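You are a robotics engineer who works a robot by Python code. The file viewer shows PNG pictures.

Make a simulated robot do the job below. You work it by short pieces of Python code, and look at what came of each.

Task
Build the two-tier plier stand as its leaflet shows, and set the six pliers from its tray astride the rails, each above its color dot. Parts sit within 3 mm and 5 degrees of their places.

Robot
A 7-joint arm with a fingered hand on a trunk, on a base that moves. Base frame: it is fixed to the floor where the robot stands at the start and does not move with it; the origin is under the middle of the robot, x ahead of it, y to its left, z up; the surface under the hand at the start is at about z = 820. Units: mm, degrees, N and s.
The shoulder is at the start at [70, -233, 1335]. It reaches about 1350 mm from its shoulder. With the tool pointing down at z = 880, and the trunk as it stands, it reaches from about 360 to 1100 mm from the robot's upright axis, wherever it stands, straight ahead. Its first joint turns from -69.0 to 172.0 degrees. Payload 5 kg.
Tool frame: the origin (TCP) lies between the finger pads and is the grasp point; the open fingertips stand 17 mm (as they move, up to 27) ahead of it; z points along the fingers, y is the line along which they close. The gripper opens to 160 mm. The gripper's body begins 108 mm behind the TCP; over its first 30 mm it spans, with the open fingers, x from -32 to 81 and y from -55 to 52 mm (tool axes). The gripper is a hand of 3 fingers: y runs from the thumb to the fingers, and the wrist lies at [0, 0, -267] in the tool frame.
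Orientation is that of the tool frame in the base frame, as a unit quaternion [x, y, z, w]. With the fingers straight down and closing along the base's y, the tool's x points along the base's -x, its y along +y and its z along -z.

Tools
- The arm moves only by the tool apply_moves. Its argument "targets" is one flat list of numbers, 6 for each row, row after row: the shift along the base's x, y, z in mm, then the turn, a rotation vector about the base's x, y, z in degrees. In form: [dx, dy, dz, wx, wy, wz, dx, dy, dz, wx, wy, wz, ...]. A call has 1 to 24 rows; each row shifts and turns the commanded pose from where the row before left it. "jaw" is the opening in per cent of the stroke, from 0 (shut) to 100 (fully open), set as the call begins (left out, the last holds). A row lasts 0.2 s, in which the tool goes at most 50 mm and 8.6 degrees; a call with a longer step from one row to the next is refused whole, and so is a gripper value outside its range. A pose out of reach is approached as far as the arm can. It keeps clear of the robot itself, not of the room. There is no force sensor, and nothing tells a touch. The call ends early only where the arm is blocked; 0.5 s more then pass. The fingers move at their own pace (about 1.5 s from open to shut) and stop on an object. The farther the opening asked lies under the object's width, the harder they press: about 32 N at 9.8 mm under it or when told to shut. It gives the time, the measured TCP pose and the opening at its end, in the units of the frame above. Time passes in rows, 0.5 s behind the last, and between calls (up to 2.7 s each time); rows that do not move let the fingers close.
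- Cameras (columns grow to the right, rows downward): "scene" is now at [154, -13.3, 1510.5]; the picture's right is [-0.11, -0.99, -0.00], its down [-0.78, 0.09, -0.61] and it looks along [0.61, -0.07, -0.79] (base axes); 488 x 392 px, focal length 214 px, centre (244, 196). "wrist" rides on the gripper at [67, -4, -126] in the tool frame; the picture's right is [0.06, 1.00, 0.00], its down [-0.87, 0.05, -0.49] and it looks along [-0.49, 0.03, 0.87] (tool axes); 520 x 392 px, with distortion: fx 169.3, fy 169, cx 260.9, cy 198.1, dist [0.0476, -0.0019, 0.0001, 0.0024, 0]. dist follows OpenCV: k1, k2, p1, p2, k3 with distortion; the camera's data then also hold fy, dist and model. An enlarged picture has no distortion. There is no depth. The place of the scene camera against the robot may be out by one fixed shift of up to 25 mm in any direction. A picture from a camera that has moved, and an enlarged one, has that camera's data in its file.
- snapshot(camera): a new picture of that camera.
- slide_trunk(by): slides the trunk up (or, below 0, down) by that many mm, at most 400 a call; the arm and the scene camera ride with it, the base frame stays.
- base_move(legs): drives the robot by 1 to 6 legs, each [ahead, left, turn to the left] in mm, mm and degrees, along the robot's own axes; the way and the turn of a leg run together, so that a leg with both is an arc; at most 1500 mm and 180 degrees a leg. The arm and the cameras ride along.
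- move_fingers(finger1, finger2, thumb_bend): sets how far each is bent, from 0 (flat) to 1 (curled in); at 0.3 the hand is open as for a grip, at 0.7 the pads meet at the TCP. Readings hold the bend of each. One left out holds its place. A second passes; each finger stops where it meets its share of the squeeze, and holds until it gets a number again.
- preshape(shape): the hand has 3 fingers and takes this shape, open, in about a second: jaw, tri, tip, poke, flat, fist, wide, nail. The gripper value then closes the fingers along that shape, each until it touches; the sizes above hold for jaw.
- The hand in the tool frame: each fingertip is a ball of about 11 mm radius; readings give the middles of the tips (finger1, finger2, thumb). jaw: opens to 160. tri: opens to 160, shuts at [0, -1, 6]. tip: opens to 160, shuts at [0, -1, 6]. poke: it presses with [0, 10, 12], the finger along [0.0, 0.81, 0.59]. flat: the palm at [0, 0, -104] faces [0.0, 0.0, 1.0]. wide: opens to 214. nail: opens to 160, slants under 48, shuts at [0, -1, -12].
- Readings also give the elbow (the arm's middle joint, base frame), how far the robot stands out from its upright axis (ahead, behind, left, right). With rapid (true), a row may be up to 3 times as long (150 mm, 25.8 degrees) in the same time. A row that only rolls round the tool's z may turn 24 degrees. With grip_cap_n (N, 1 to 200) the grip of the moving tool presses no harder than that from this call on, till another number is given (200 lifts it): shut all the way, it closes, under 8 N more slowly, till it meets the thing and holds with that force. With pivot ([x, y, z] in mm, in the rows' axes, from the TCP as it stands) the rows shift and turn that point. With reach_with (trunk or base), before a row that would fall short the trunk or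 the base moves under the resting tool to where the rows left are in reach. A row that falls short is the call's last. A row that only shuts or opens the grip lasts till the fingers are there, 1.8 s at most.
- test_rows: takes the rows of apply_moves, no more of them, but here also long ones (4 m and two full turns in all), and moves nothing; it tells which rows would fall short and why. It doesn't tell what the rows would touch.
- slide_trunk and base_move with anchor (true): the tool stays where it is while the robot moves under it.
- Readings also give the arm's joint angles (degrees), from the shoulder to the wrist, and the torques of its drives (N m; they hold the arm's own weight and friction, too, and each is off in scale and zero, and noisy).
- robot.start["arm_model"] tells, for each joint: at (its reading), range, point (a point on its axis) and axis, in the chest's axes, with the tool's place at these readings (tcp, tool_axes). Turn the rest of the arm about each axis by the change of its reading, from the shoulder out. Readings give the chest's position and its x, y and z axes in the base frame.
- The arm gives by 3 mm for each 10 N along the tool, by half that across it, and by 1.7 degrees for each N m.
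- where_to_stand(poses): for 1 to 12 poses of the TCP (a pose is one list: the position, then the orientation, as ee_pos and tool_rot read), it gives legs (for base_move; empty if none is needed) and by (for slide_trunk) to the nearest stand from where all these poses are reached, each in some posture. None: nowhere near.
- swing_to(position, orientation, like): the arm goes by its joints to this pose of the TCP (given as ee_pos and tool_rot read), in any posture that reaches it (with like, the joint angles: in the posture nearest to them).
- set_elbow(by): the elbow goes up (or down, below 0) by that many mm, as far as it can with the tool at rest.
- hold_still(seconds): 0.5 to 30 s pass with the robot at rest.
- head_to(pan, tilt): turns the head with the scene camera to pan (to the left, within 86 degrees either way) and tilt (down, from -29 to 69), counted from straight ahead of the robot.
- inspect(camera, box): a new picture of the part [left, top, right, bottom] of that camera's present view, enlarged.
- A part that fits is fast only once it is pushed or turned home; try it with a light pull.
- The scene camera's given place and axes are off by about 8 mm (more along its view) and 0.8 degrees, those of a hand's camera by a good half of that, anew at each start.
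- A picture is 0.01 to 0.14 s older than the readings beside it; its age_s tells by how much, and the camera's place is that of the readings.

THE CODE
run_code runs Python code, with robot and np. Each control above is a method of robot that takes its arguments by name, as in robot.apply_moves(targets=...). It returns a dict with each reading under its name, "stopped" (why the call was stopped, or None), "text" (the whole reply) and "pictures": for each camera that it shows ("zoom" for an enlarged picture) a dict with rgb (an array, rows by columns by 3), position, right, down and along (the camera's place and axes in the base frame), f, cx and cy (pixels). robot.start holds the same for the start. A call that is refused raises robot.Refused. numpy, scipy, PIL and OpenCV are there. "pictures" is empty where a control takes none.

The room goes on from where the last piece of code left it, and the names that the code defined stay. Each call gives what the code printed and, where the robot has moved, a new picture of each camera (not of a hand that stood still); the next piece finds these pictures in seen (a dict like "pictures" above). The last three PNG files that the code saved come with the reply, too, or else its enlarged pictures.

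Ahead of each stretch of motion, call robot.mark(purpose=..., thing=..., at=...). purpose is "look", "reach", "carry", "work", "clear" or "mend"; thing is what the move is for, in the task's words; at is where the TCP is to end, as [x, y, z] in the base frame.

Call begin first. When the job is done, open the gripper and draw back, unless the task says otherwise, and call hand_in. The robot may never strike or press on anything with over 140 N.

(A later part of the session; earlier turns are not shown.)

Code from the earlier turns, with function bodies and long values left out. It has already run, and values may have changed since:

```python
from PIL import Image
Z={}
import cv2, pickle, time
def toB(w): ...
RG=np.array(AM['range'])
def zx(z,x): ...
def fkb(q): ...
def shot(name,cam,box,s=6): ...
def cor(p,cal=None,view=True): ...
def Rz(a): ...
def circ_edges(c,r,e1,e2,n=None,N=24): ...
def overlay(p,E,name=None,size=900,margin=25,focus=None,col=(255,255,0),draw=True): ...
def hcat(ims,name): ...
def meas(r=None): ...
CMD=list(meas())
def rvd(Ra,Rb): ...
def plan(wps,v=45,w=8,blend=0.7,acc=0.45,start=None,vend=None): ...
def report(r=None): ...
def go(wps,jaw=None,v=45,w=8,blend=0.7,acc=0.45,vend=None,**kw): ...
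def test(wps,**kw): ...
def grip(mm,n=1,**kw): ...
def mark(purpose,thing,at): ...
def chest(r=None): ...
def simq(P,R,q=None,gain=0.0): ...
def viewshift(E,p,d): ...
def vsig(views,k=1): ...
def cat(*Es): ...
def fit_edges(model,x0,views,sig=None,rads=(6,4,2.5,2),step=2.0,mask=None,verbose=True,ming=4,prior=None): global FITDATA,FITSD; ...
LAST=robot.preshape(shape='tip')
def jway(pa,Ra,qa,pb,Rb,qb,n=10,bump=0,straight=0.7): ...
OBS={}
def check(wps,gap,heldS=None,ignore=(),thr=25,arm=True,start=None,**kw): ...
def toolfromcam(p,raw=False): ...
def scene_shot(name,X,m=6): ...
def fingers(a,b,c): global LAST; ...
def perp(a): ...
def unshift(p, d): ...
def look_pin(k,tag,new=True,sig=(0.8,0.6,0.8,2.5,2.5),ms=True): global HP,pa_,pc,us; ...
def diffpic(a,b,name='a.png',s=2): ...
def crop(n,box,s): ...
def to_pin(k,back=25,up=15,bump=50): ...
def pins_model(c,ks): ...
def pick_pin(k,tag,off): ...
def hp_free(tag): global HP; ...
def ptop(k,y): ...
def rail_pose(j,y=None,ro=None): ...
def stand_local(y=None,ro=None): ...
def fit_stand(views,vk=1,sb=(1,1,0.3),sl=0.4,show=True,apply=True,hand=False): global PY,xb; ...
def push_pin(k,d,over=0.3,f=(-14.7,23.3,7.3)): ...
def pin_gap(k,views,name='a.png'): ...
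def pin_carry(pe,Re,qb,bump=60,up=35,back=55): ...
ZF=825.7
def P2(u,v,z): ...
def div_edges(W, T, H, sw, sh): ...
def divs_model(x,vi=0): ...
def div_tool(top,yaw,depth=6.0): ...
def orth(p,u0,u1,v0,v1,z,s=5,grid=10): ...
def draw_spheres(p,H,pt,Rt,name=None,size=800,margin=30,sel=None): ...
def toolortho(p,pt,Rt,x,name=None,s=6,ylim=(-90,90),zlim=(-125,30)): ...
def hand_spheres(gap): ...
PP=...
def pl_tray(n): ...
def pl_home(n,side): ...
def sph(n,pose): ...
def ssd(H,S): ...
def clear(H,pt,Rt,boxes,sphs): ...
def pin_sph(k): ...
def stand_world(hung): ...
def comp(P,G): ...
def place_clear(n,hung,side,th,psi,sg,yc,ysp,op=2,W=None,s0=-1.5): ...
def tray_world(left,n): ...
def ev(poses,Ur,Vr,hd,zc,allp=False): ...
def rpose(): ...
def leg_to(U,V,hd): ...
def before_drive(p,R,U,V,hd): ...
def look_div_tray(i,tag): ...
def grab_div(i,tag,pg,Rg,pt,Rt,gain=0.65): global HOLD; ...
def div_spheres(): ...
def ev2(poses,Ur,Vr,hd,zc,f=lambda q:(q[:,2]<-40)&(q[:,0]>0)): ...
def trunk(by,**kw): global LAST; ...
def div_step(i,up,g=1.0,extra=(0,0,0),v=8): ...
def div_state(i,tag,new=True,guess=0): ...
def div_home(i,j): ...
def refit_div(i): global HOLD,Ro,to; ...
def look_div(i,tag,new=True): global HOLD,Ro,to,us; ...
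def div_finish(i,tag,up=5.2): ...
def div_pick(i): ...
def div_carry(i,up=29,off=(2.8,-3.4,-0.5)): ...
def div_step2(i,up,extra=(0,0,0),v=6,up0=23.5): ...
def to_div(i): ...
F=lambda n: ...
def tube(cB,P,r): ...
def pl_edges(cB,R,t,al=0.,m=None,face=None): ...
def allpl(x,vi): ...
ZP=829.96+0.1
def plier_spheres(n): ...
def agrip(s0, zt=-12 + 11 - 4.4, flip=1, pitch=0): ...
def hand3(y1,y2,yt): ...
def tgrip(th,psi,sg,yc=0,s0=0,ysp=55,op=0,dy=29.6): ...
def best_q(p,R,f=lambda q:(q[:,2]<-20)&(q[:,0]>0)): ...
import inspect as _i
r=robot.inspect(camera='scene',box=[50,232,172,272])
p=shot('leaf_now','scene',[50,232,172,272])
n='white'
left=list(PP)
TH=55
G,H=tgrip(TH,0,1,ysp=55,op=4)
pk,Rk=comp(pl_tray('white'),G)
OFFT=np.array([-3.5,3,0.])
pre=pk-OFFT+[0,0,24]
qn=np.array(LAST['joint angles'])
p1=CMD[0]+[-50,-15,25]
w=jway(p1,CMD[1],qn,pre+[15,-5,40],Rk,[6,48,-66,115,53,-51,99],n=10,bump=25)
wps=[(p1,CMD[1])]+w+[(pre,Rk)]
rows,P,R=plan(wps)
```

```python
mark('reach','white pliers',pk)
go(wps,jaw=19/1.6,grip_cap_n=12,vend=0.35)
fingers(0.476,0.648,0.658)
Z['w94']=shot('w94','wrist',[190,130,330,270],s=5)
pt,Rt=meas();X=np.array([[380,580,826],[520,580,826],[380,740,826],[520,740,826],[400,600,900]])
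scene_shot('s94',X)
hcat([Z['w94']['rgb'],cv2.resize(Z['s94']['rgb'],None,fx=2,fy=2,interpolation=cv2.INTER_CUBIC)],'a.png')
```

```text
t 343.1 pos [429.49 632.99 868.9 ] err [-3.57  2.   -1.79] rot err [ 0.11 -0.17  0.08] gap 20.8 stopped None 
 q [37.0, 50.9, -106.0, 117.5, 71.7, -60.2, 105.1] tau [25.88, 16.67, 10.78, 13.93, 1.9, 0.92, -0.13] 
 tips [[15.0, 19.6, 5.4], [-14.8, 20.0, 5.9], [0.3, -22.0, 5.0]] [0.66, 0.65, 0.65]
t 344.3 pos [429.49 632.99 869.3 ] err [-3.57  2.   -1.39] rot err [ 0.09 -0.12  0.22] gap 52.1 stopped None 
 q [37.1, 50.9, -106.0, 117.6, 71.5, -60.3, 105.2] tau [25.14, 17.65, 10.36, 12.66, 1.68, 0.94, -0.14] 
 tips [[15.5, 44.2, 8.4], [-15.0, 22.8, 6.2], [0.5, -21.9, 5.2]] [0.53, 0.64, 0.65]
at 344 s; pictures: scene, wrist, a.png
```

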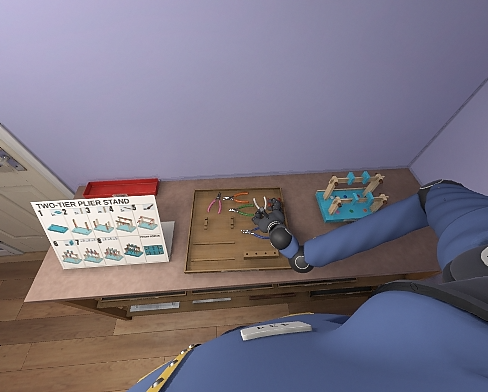

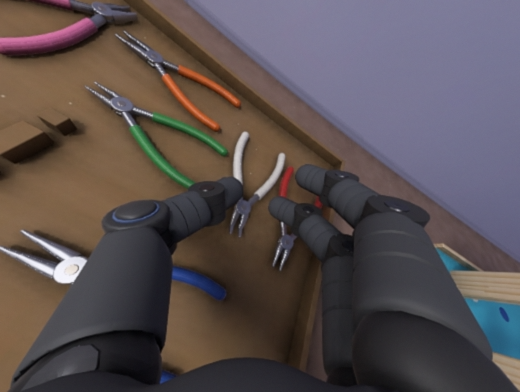

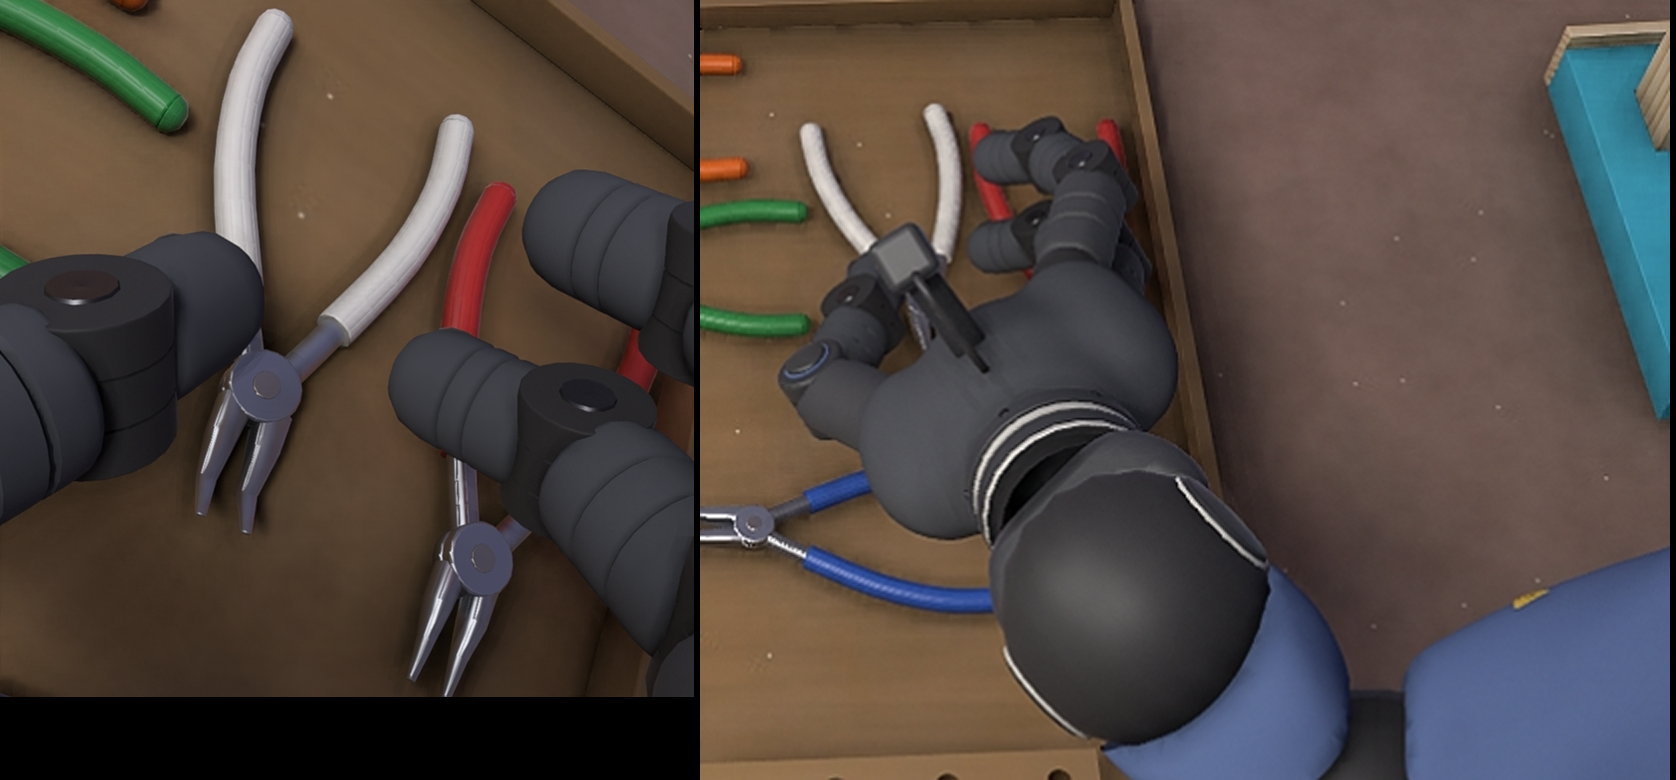

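```python
r=robot.snapshot(camera='wrist');print({k:v for k,v in r.items() if k not in('pictures',)})
Z['w94']=shot('w94','wrist',[60,20,340,290],s=5)
p=cor(Z['w94'])
def plfit(p,poses,sig=None,vk=None,names=None,show=True,hand=True):
    # fit a camera shift so that the known pliers in the tray sit right
    E0=cat(*[pl_edges(toB(p['position']),*pl_tray(n)) for n in poses])
    def M(x,vi): return viewshift(E0,p,x)
    def mask(vi,X,uv,I): return ~occl3(p,X,1.5)
    x=fit_edges(M,np.zeros(6),[p],sig=vsig([p],4),rads=(7,4,2.5,2),ming=3,step=1.5,mask=mask)
    if show: Image.fromarray(overlay(p,M(x,0),None,1100,focus=M(x,0)[:,0],margin=15)).save('b.png')
    return x
def occl3(p,X,pad=1.5,tips=None):
    st=p['st'];pt,Rt=toolfromcam(p) if p['cam']=='wrist' else meas(st);T=np.array(tips if tips is not None else st['fingertips']);H=hand3(T[0,1],T[1,1],-T[2,1])
    if p['cam']=='wrist': H=H[H[:,4]<30]
    c0=toB(p['position']);C=H[:,:3]@Rt.T+pt-c0;d=X-c0;L=np.linalg.norm(d,axis=1);d/=L[:,None]
    t=d@C.T;perp=np.sqrt(np.maximum((C**2).sum(1)[None]-t*t,0))
    return ((perp<H[None,:,3]+pad)&(t>0)&(t-8<L[:,None])).any(1)
x=plfit(p,['white','green','orange','red'])
pu=unshift(p,x);print('tool by cam',toolfromcam(p)[0],'after',toolfromcam(pu)[0],rvd(toolfromcam(pu)[1],CMD[1]),'meas',meas()[0],'cmd',CMD[0])
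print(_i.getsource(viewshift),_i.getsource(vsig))
```

```text
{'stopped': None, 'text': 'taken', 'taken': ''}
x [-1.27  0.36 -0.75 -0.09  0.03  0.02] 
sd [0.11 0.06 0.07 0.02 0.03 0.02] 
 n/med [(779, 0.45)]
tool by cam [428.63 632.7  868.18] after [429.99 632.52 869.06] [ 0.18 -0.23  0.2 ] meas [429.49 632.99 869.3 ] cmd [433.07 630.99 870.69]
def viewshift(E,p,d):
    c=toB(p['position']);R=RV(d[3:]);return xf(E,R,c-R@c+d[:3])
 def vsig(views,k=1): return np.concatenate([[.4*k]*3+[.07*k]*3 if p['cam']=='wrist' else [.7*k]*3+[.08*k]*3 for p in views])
at 344 s; pictures: b.png
```

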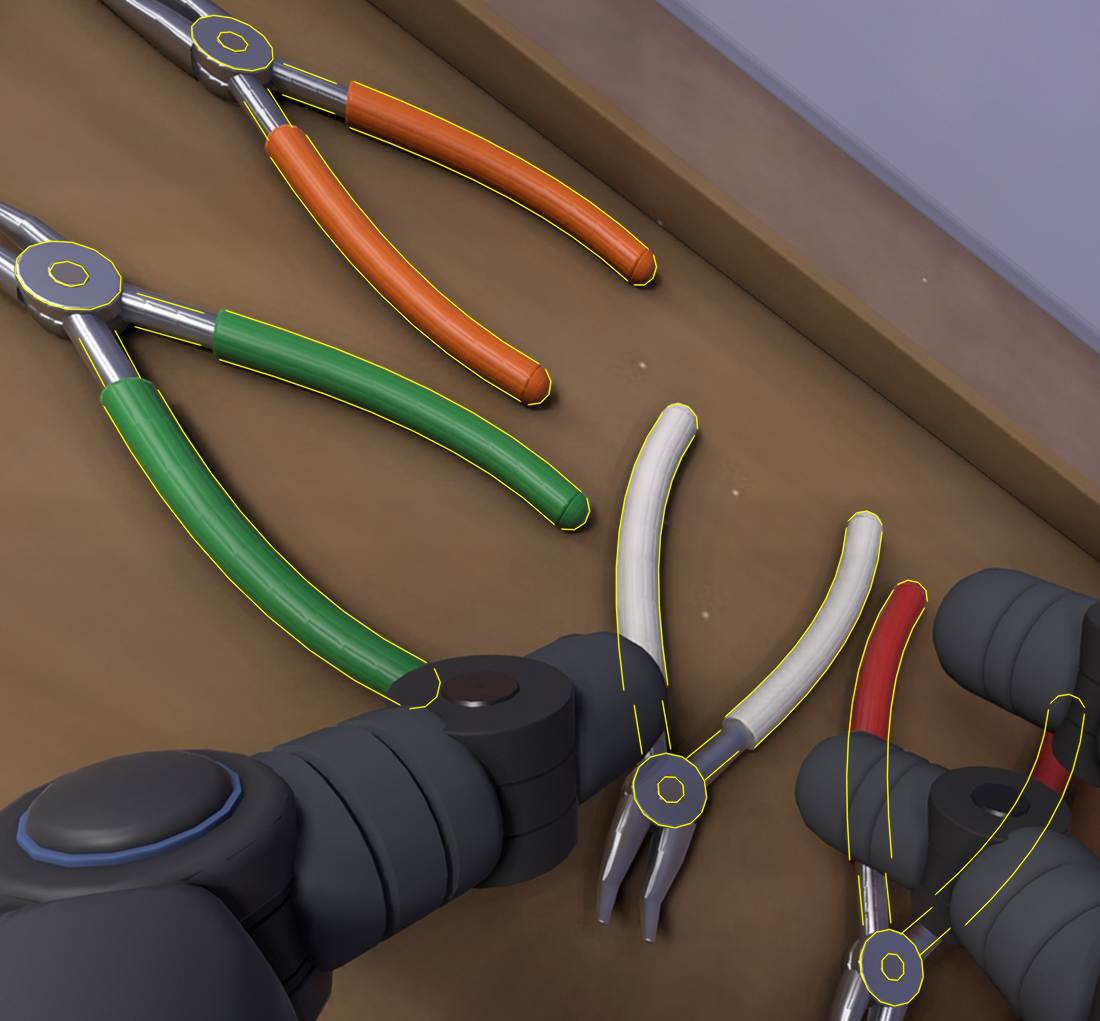

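```python
def show_tips(p,T,name='a.png'):
    pt,Rt=toolfromcam(p);c=toB(p['position']);E=[]
    for t,r in T:
        X=pt+Rt@np.array(t,float);d=X-c;d/=np.linalg.norm(d);a,b=perp(d);E.append(circ_edges(X,r,a,b,-d,20))
    E=cat(*E);Image.fromarray(overlay(p,E,None,900,focus=E[:,0],margin=40)).save(name)
show_tips(p,[([15.5,44.2,8.4],10.5),([15.5,55,8.4],10.5),([-15,22.8,6.2],10.5),([0.5,-21.9,5.2],11)])
for yc in(0,-2,-3,-4):
    G,H=tgrip(TH,0,1,yc=yc,ysp=55);pt,Rt=comp(pl_tray('white'),G);bx,sp=tray_world(list(PP),'white');H=hand3(44.2,22.8,21.9)
    X=H[:,:3]@Rt.T+pt;h=X[:,2]-H[:,3]-ZF
    print(yc,pt,rvd(Rt,Rk),list(clear(H,pt,Rt,bx,sp).items())[:3],clear(H,pt,Rt,{},{'w':sph('white',pl_tray('white'))}),{int(k):round(float(h[H[:,4]==k].min()),1) for k in (2,3,13,42,43)})
    print('   ',[place_clear('white',[],1,TH,0,1,yc,ys) for ys in(44,55)])
```

```text
0 [429.57 633.99 846.69] [0. 0. 0.] [('red', (9.3, 2)), ('green', (11.5, 3)), ('blue', (12.6, 13))] {'w': (5.0, 3)} {2: 4.1, 3: -0.8, 13: 5.3, 42: 3.0, 43: -2.5}
    [('sdiv-11', (1.8, 1)), ('sdiv-11', (3.2, 2))]
-2 [431.3  634.67 847.41] [0. 0. 0.] [('red', (8.3, 2)), ('green', (13.1, 3)), ('blue', (13.2, 13))] {'w': (3.5, 3)} {2: 4.9, 3: -0.1, 13: 6.0, 42: 3.7, 43: -1.8}
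    [('sdiv-11', (3.2, 2)), ('sdiv-11', (3.2, 2))]
-3 [432.16 635.02 847.78] [0. 0. 0.] [('red', (7.8, 2)), ('blue', (13.5, 13)), ('green', (13.9, 3))] {'w': (2.8, 3)} {2: 5.2, 3: 0.3, 13: 6.4, 42: 4.1, 43: -1.4}
    [('sdiv-11', (3.2, 2)), ('sdiv-11', (3.2, 2))]
-4 [433.03 635.36 848.14] [0. 0. 0.] [('red', (7.4, 2)), ('blue', (13.8, 13)), ('green', (14.8, 3))] {'w': (2.1, 3)} {2: 5.6, 3: 0.6, 13: 6.8, 42: 4.5, 43: -1.0}
    [('sdiv-11', (3.2, 2)), ('sdiv-11', (3.2, 2))]
at 344 s; pictures: a.png
```

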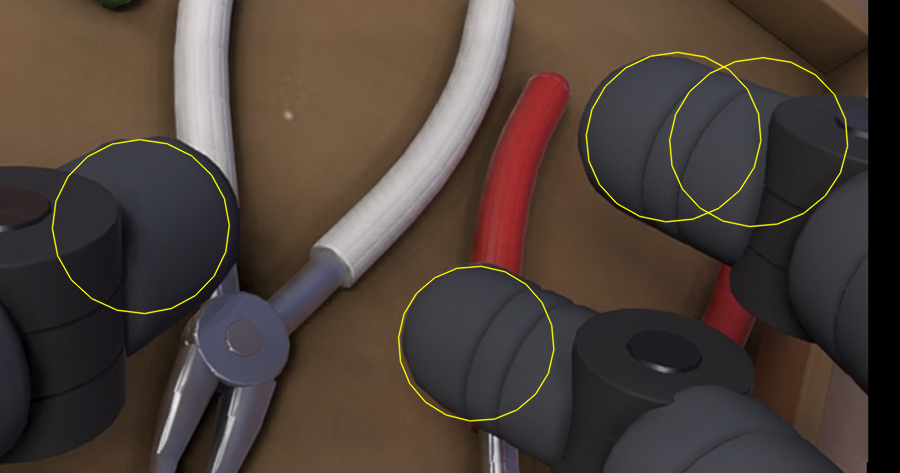

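```python
G,H=tgrip(TH,0,1,yc=-2.5,ysp=44);pk,Rk=comp(pl_tray('white'),G)
off=toolfromcam(pu)[0]-CMD[0];tg=pk-off;print(pk,off,tg)
go([(tg+[0,0,10],Rk),(tg,Rk)],v=9,vend=0.3)
Z['w95']=shot('w95','wrist',[100,40,340,290],s=5);p=cor(Z['w95']);x=plfit(p,['white','green','orange','red'],show=False);pu=unshift(p,x)
print('true',toolfromcam(pu)[0],rvd(toolfromcam(pu)[1],Rk),'want',pk)
E=pl_edges(toB(pu['position']),*pl_tray('white'));Image.fromarray(overlay(pu,E,None,1000,focus=[pk+[-35,0,-15],pk+[35,0,-15],pk+[0,-35,-20],pk+[0,40,-15]],margin=30,draw=False)).save('a.png')
```

```text
[431.73 634.85 847.59] [-3.07  1.54 -1.63] [434.8  633.31 849.22]
t 345.8 pos [431.21 634.98 850.5 ] err [-3.59  1.67  1.28] rot err [ 0.13 -0.03  0.05] gap 64.1 stopped None 
 q [36.4, 50.8, -105.7, 115.3, 68.6, -59.0, 108.7] tau [24.15, 19.08, 9.33, 11.38, 1.14, 0.49, -0.06] 
 tips [[14.6, 56.9, 5.6], [-15.0, 22.8, 6.2], [-0.7, -21.7, 4.9]] [0.47, 0.64, 0.66]
x [-0.71 -0.01 -0.07  0.09 -0.09  0.02] 
sd [0.09 0.05 0.07 0.02 0.02 0.02] 
 n/med [(769, 0.45)]
true [431.69 634.65 850.24] [0.08 0.05 0.3 ] want [431.73 634.85 847.59]
at 346 s; pictures: scene, wrist, a.png
```

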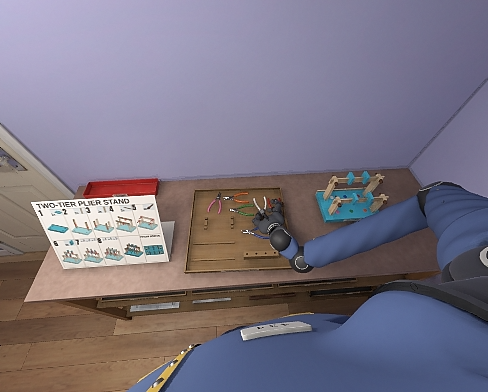

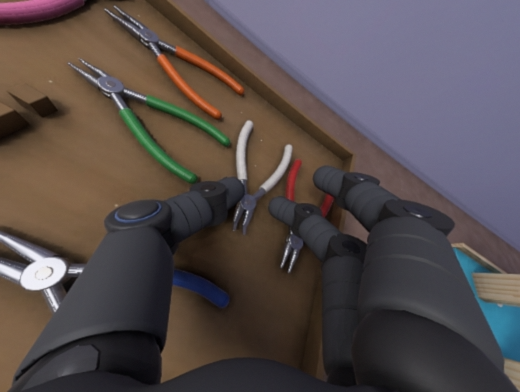

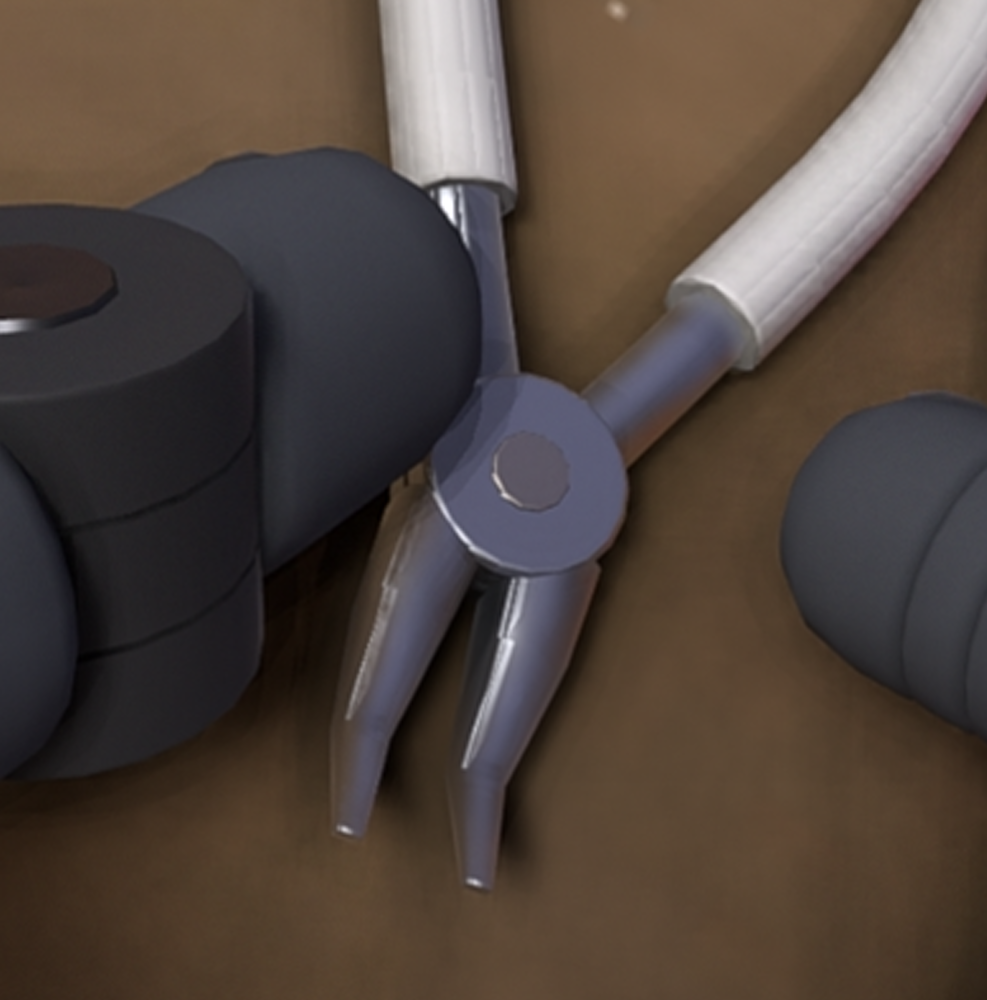

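```python
def fext(t0,t1,q):
    c,Rc=chest();pp,RR,pts,axs=fkb(np.array(q,float)[None]);J=np.cross(axs[0],pp[0]-pts[0])/1000
    w=np.array([.2,.2,.3,.3,1,1,1])[:,None];return -Rc@np.linalg.lstsq(J*w,(np.array(t1)-np.array(t0))*w[:,0],rcond=None)[0]
t0=LAST['joint torques'];print('so far',fext([25.5,17.2,10.5,13.3,1.8,0.93,-0.14],t0,LAST['joint angles']))
go([(CMD[0]+[0,0,-2.5],Rk)],v=4)
print('dF',fext(t0,LAST['joint torques'],LAST['joint angles']))
Z['w96']=shot('w96','wrist',[100,40,340,290],s=5);p=cor(Z['w96']);x=plfit(p,['white','green','orange','red'],show=False);pu=unshift(p,x)
print('true',toolfromcam(pu)[0],rvd(toolfromcam(pu)[1],Rk),'want',pk)
```

```text
so far [ 0.13 -2.11  5.1 ]
t 346.6 pos [432.01 635.31 848.7 ] err [-2.8   2.    1.98] rot err [0.28 0.36 0.3 ] gap 64.5 stopped None 
 q [36.3, 50.7, -105.6, 115.1, 68.3, -58.7, 109.2] tau [17.54, 18.08, 4.54, 10.63, -0.13, -0.94, -0.31] 
 tips [[14.6, 56.9, 5.6], [-15.0, 22.8, 6.2], [-0.3, -20.7, 3.8]] [0.47, 0.64, 0.64]
dF [-0.31  4.04  6.69]
x [ 0.12 -0.17 -0.42  0.03 -0.06  0.04] 
sd [0.08 0.05 0.06 0.02 0.02 0.02] 
 n/med [(765, 0.47)]
true [431.51 635.34 849.26] [0.37 0.27 0.24] want [431.73 634.85 847.59]
at 347 s; pictures: scene, wrist, 1934_zoom.png, 1935_zoom.png, 1936_zoom.png
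```

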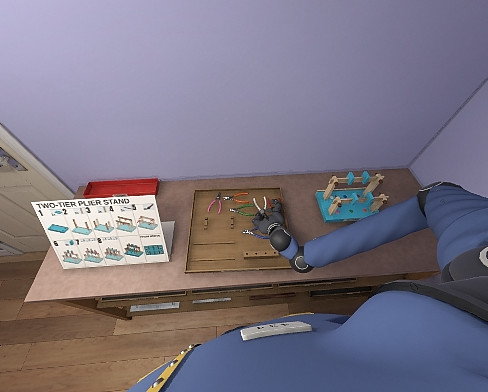

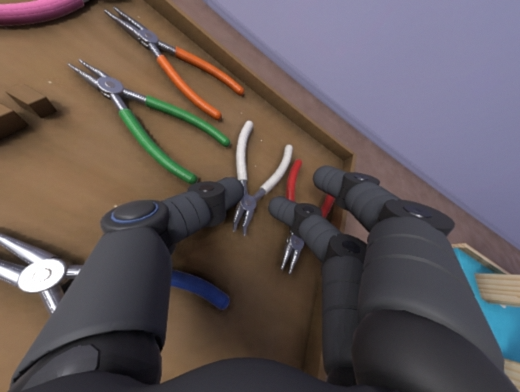

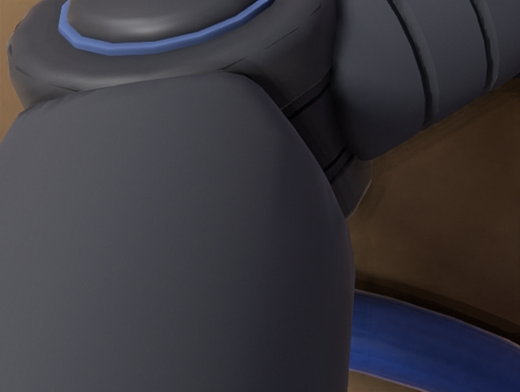

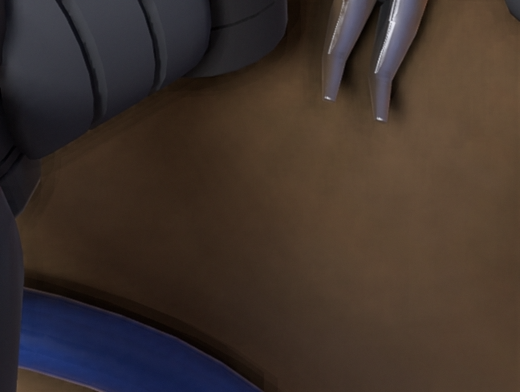

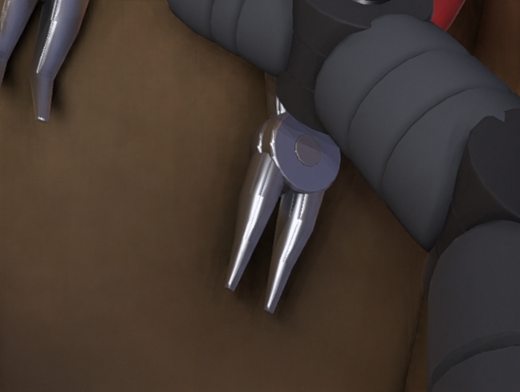

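```python
t0=LAST['joint torques']
LAST=robot.move_fingers(finger2=0.73,thumb_bend=0.70);report()
print('dF',fext(t0,LAST['joint torques'],LAST['joint angles']))
Z['w97']=shot('w97','wrist',[100,40,340,290],s=5);p=cor(Z['w97']);x=plfit(p,['green','orange','red'],show=False);pu=unshift(p,x)
print('true',toolfromcam(pu)[0],rvd(toolfromcam(pu)[1],Rk),'want',pk)
E=pl_edges(toB(pu['position']),*pl_tray('white'));Image.fromarray(overlay(pu,E,None,1000,focus=[pk+[-35,0,-15],pk+[35,0,-15],pk+[0,-35,-20],pk+[0,90,-15]],margin=30)).save('a.png')
```

```text
t 347.9 pos [430.96 634.19 849.8 ] err [-3.85  0.89  3.08] rot err [0.26 0.31 0.39] gap 58.7 stopped None 
 q [36.2, 50.7, -105.7, 115.1, 68.3, -58.7, 109.2] tau [20.44, 20.16, 7.51, 9.03, 1.13, -1.12, -0.19] 
 tips [[14.6, 56.9, 5.6], [-14.8, 10.3, 4.0], [-0.4, -14.9, 6.6]] [0.47, 0.7, 0.69]
dF [-3.1  -3.57 -2.24]
x [ 0.68  0.1  -0.64 -0.04  0.1   0.08] 
sd [0.15 0.06 0.06 0.03 0.03 0.03] 
 n/med [(534, 0.53)]
true [430.69 634.19 848.74] [0.29 0.08 0.37] want [431.73 634.85 847.59]
at 348 s; pictures: scene, wrist, a.png
```

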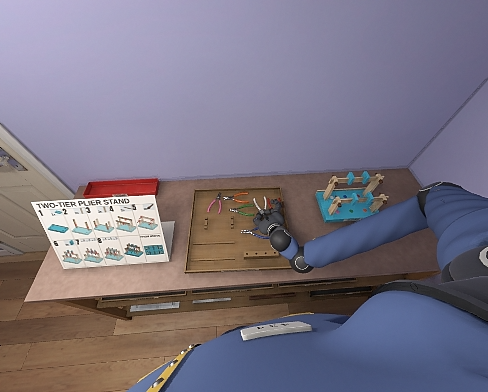

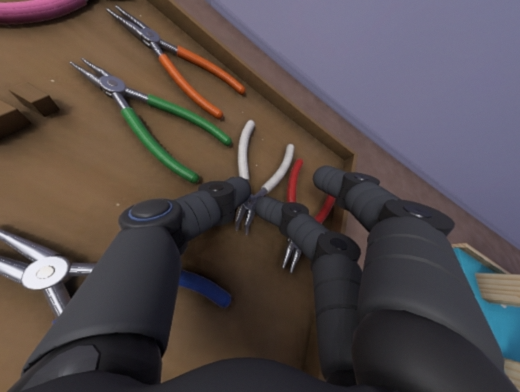

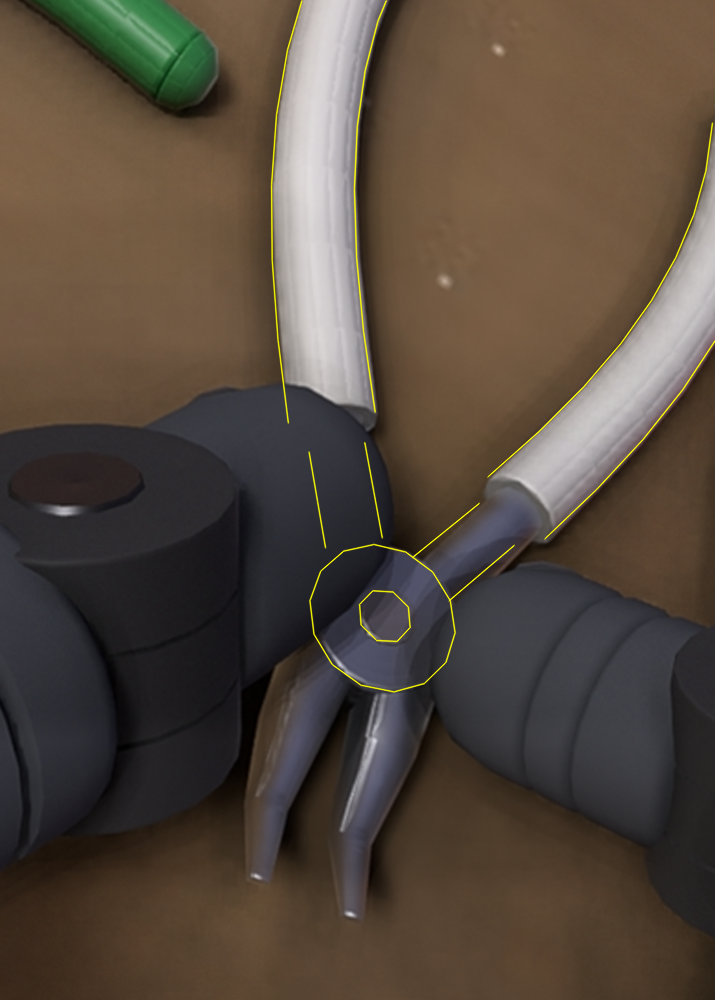

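```python
pt,Rt=toolfromcam(pu);Rp,tp=pl_tray('white')
for nm in('w95','w96','w97'):
    p=cor(Z[nm]);x=plfit(p,['green','orange','red'],show=False);pt,Rt=toolfromcam(unshift(p,x));T=np.array(Z[nm]['st']['fingertips'])
    print(nm,(T@Rt.T+pt-tp)@Rp+[0,0,ZP-ZF])
show_tips(cor(Z['w97']),[([-14.8,10.3,4.0],10.5),([-0.4,-14.9,6.6],11)])
```

```text
x [ 0.06  0.18  0.27 -0.06  0.12  0.09] 
sd [0.14 0.06 0.06 0.02 0.03 0.02] 
 n/med [(535, 0.54)]
w95 [[-25.32  44.02  52.84]
 [ -2.54  26.    18.26]
 [  1.09 -20.34  13.17]]
x [ 0.67 -0.1  -0.42 -0.    0.06  0.09] 
sd [0.15 0.05 0.06 0.02 0.03 0.02] 
 n/med [(545, 0.53)]
w96 [[-25.77  44.13  51.93]
 [ -3.14  25.93  17.34]
 [  0.9  -19.73  13.75]]
x [ 0.68  0.1  -0.64 -0.04  0.1   0.08] 
sd [0.15 0.06 0.06 0.03 0.03 0.03] 
 n/med [(534, 0.53)]
w97 [[-24.95  43.28  51.3 ]
 [  2.37  13.76  13.6 ]
 [ -1.55 -15.11  13.56]]
at 348 s; pictures: a.png
```

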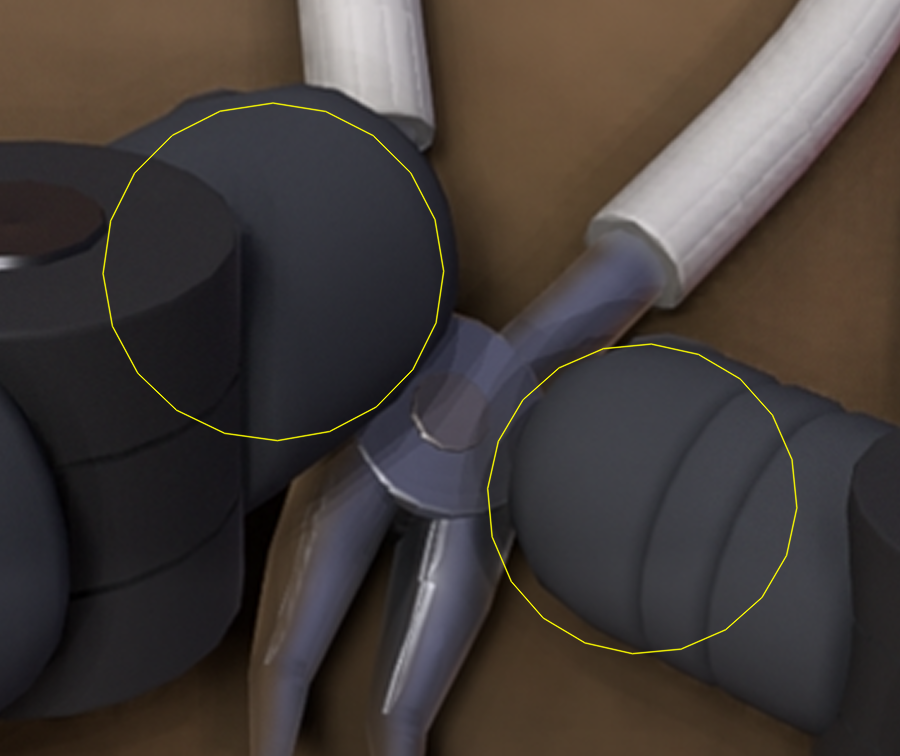

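```python
mark('carry','white pliers',comp(pl_home('white',1),G)[0])
go([(CMD[0]+[0,0,26],Rk)],v=7)
Z['w98']=shot('w98','wrist',[100,40,340,290],s=5);p=cor(Z['w98']);x=plfit(p,['green','orange','red'],show=False);pu=unshift(p,x)
E=pl_edges(toB(pu['position']),*pl_tray('white'));Image.fromarray(overlay(pu,E,None,1000,focus=[pk+[-45,0,-15],pk+[45,0,-15],pk+[0,-45,-20],pk+[0,110,10]],margin=30)).save('a.png')
```

```text
t 349.4 pos [432.64 636.33 874.  ] err [-2.16  3.02  1.28] rot err [-0.01 -0.12  0.22] gap 57.2 stopped None 
 q [37.2, 51.6, -105.5, 118.0, 70.4, -60.4, 105.8] tau [23.9, 18.67, 9.84, 13.19, 1.8, 0.73, 0.04] 
 tips [[14.6, 56.9, 5.6], [-14.8, 2.8, 2.1], [-0.3, -13.2, 6.2]] [0.47, 0.73, 0.7]
x [-0.07  0.75 -0.7  -0.2   0.07 -0.06] 
sd [0.15 0.07 0.07 0.03 0.03 0.02] 
 n/med [(574, 0.48)]
at 349 s; pictures: scene, wrist, a.png
```

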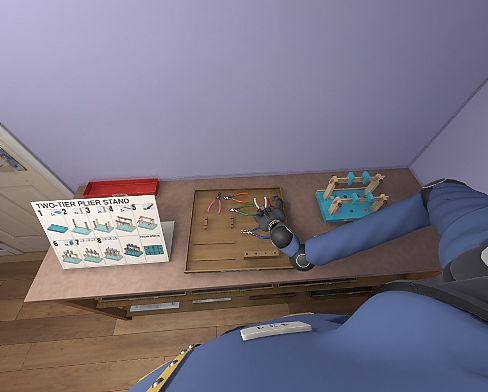

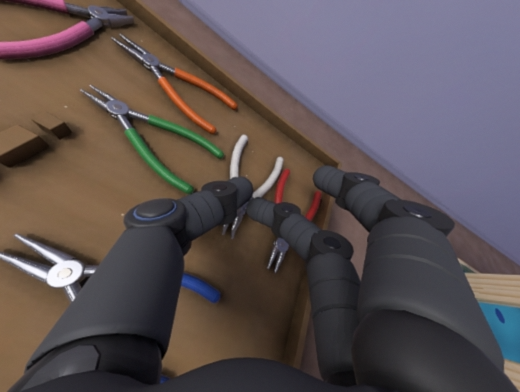

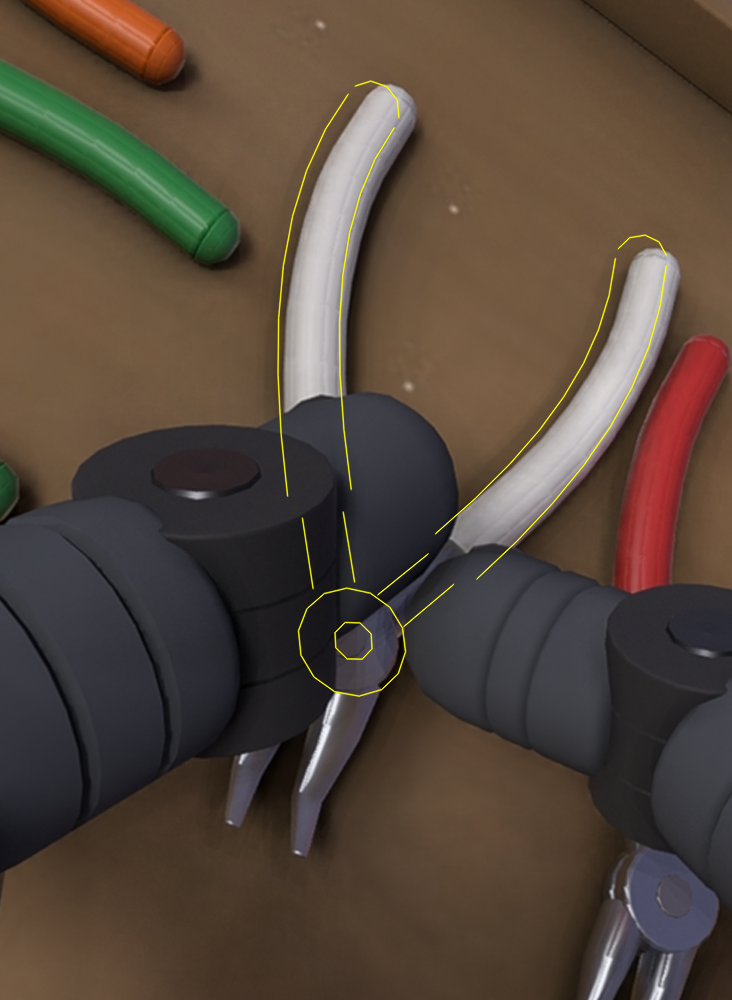

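```python
def refit(pu,n,show=False):
    def M(x,vi): return pl_edges(toB(pu['position']),Rz(PP[n][2]+x[2]),np.array([PP[n][0]+x[0],PP[n][1]+x[1],ZP]))
    x=fit_edges(M,np.zeros(3),[pu],sig=[5,5,5],rads=(14,8,4,2.5,2),ming=3,step=1.5,mask=lambda vi,X,uv,I:~occl3(pu,X,1.5));PP[n]=PP[n]+x;print(n,PP[n])
    if show: Image.fromarray(overlay(pu,M(0*x,0),None,900,focus=M(0*x,0)[:,0],margin=25)).save('a.png')
refit(pu,'white',True)
Rw,tw=pl_tray('white');Rn=zx([0,0,-1],Rw[:,0]);pn=tw+Rw[:,0]*5;pn[2]=ZF+62
print(best_q(pn,Rn))
wps=[(CMD[0]+[0,0,14],CMD[1]),(pn-OFFT,Rn)]
rows,P,R=plan(wps);print(simq(P,R,gain=0.05)[::2]);check(wps,20,thr=60);check([(pn-OFFT+[0,0,1],Rn)],160,thr=60,start=(pn-OFFT,Rn))
for k in OBS:
    if k.startswith(('post','srail','spin','sdiv','base','strip','hold','bar','block','t')): print(k,OBS[k][0],OBS[k][1])
```

```text
x [-1.16 -0.08 -2.6 ] 
sd [0.07 0.06 0.06] 
 n/med [(164, 0.27)]
white [431.45 634.63 -84.86]
(18, [76, 49, -109, 109, -65, -18, 68])
[[  37.03   52.97 -104.37  119.37   67.78  -60.43  106.08    1.   1228.34]
 [  41.17   58.65 -105.97  121.19   48.39  -55.93  111.26    1.   1277.11]
 [  45.01   63.31 -105.44  121.94   29.3   -49.93  113.16    1.   1318.67]
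 [  49.18   66.29 -104.48  121.86   12.47  -43.64  112.12    1.   1350.42]
 [  53.47   67.62 -103.38  121.11   -2.59  -37.48  108.86    1.   1372.53]
 [  57.69   67.37 -102.36  119.82  -16.26  -31.86  103.98    1.   1386.53]
 [  61.67   65.68 -101.64  118.09  -28.74  -27.08   97.89    1.   1394.7 ]
 [  65.3    62.79 -101.4   116.06  -40.1   -23.34   90.97    1.   1399.38]
 [  68.51   58.94 -101.77  113.88  -50.35  -20.74   83.52    1.   1402.46]
 [  71.42   54.4  -103.03  111.7   -59.38  -19.23   75.85    1.   1405.76]
 [  74.22   49.92 -105.6   109.95  -65.9   -18.55   69.19    1.   1412.02]]
22 rows; nearest (mm,row,part): {'trayfloor': (26.5, 0.25, 43), 'bench': (32.1, 0.25, 43), 'tR': (52.6, 0.25, 2)}
1 rows; nearest (mm,row,part): {'tR': (26.4, 0.25, 43), 'trayfloor': (42.2, 0.25, 41), 'bench': (47.9, 0.25, 41)}
trayfloor [310.17 577.65 822.6 ] [222. 210.   3.]
tL [ 90.99 580.15 830.6 ] [  2.8 210.   10.8]
tR [529.16 575.15 831.  ] [  3. 210.  11.]
tF [307.81 370.66 831.  ] [222.   3.  11.]
tB [312.53 784.64 831.  ] [222.   3.  11.]
base [841.13 654.39 833.7 ] [130.  80.  15.]
strip [839.91 737.38 839.7 ] [130.   3.  21.]
post-11 [740.43 694.97 920.95] [ 7.   15.   72.25]
post11 [940.6  697.91 920.95] [ 7.   15.   72.25]
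bar1 [206.23 495.83 829.6 ] [86.  4.  4.]
bar2 [205.41 423.83 829.6 ] [86.  4.  4.]
post-1-1 [741.66 610.88 901.95] [ 7.   15.   53.25]
post1-1 [941.84 613.81 901.95] [ 7.   15.   53.25]
srail-1 [841.75 612.35 940.2 ] [120.   3.  15.]
srail1 [840.52 696.44 978.2 ] [120.   3.  15.]
block [395.45 426.57 842.6 ] [72. 11. 17.]
spin2 [739.68 693.96 983.86] [ 7. 29.  7.]
spin3 [940.62 697.76 983.52] [ 7. 29.  7.]
spin0 [741.39 610.64 945.55] [ 7. 29.  7.]
spin1 [941.42 614.01 945.22] [ 7. 29.  7.]
sdiv11 [873.64 696.48 988.83] [ 6.  18.  21.5]
sdiv-11 [807.05 695.31 989.74] [ 6.  18.  21.5]
sdiv1-1 [874.62 613.17 951.57] [ 6.  18.  21.5]
sdiv-1-1 [808.34 611.09 951.59] [ 6.  18.  21.5]
at 349 s; pictures: a.png
```

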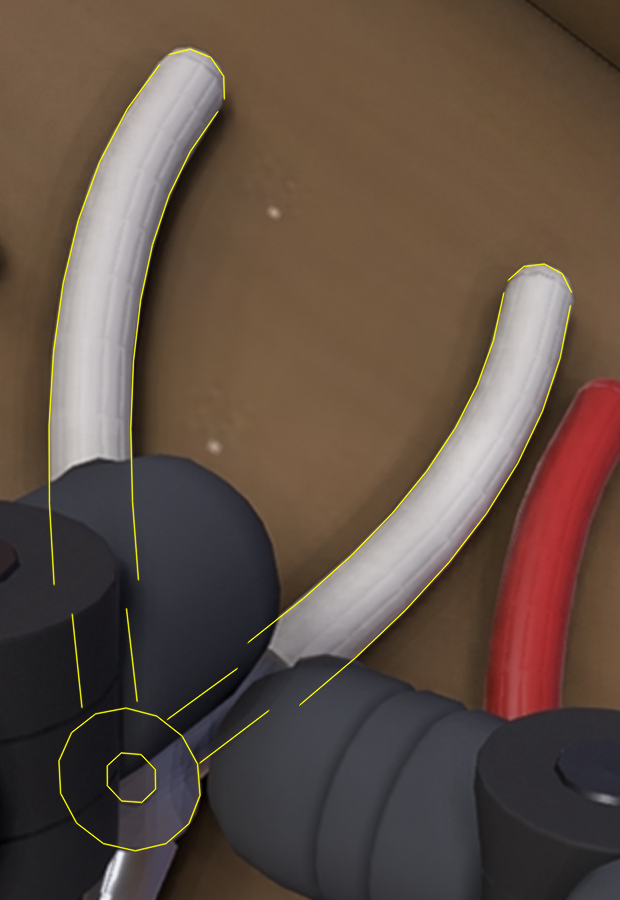

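```python
mark('mend','white pliers',pn)
go(wps,vend=0.4)
LAST=robot.preshape(shape='nail');report()
grip(22,grip_cap_n=12)
Z['w99']=shot('w99','wrist',[60,100,470,390],s=3)
pt,Rt=meas();X=np.array([[-40,-90,20],[40,90,20],[-40,90,-120],[40,-90,-120],[40,90,-120],[-40,-90,-120]])@Rt.T+pt
scene_shot('s99',X)
Image.fromarray(Z['w99']['rgb']).save('a.png');Image.fromarray(cv2.resize(Z['s99']['rgb'],None,fx=2.5,fy=2.5,interpolation=cv2.INTER_CUBIC)).save('b.png')
```

```text
t 354.1 pos [431.46 625.75 886.5 ] err [-3.94 -0.9  -1.2 ] rot err [-0.08  0.14  0.31] gap 57.0 stopped None 
 q [83.7, 46.8, -118.8, 111.3, -59.6, -16.0, 70.9] tau [43.0, 2.21, 14.71, 5.48, 0.18, 0.08, 0.0] 
 tips [[14.6, 56.9, 5.6], [-14.6, 4.1, 2.1], [-0.3, -13.2, 6.2]] [0.47, 0.73, 0.7]
t 355.0 pos [431.12 625.96 886.  ] err [-4.28 -0.69 -1.7 ] rot err [0.16 0.2  0.16] gap 159.7 stopped None 
 q [83.7, 46.7, -118.8, 111.2, -59.7, -16.0, 71.0] tau [42.19, 1.16, 18.47, 4.95, 0.21, -0.28, -0.08] 
 tips [[15.1, 91.8, 6.2], [-14.8, 83.1, 9.5], [0.1, -88.6, 7.7]] [0.3, 0.33, 0.32]
t 358.0 pos [431.12 625.96 886.  ] err [-4.28 -0.69 -1.7 ] rot err [0.16 0.2  0.16] gap 22.8 stopped None 
 q [83.7, 46.6, -118.8, 111.2, -59.7, -16.0, 71.0] tau [43.01, 2.8, 15.79, 4.6, 0.03, 0.08, 0.02] 
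 tips [[14.6, 22.3, -12.5], [-14.9, 22.3, -12.0], [-0.6, -23.5, -13.2]] [0.7, 0.7, 0.55]
at 358 s; pictures: scene, wrist, a.png, b.png
```

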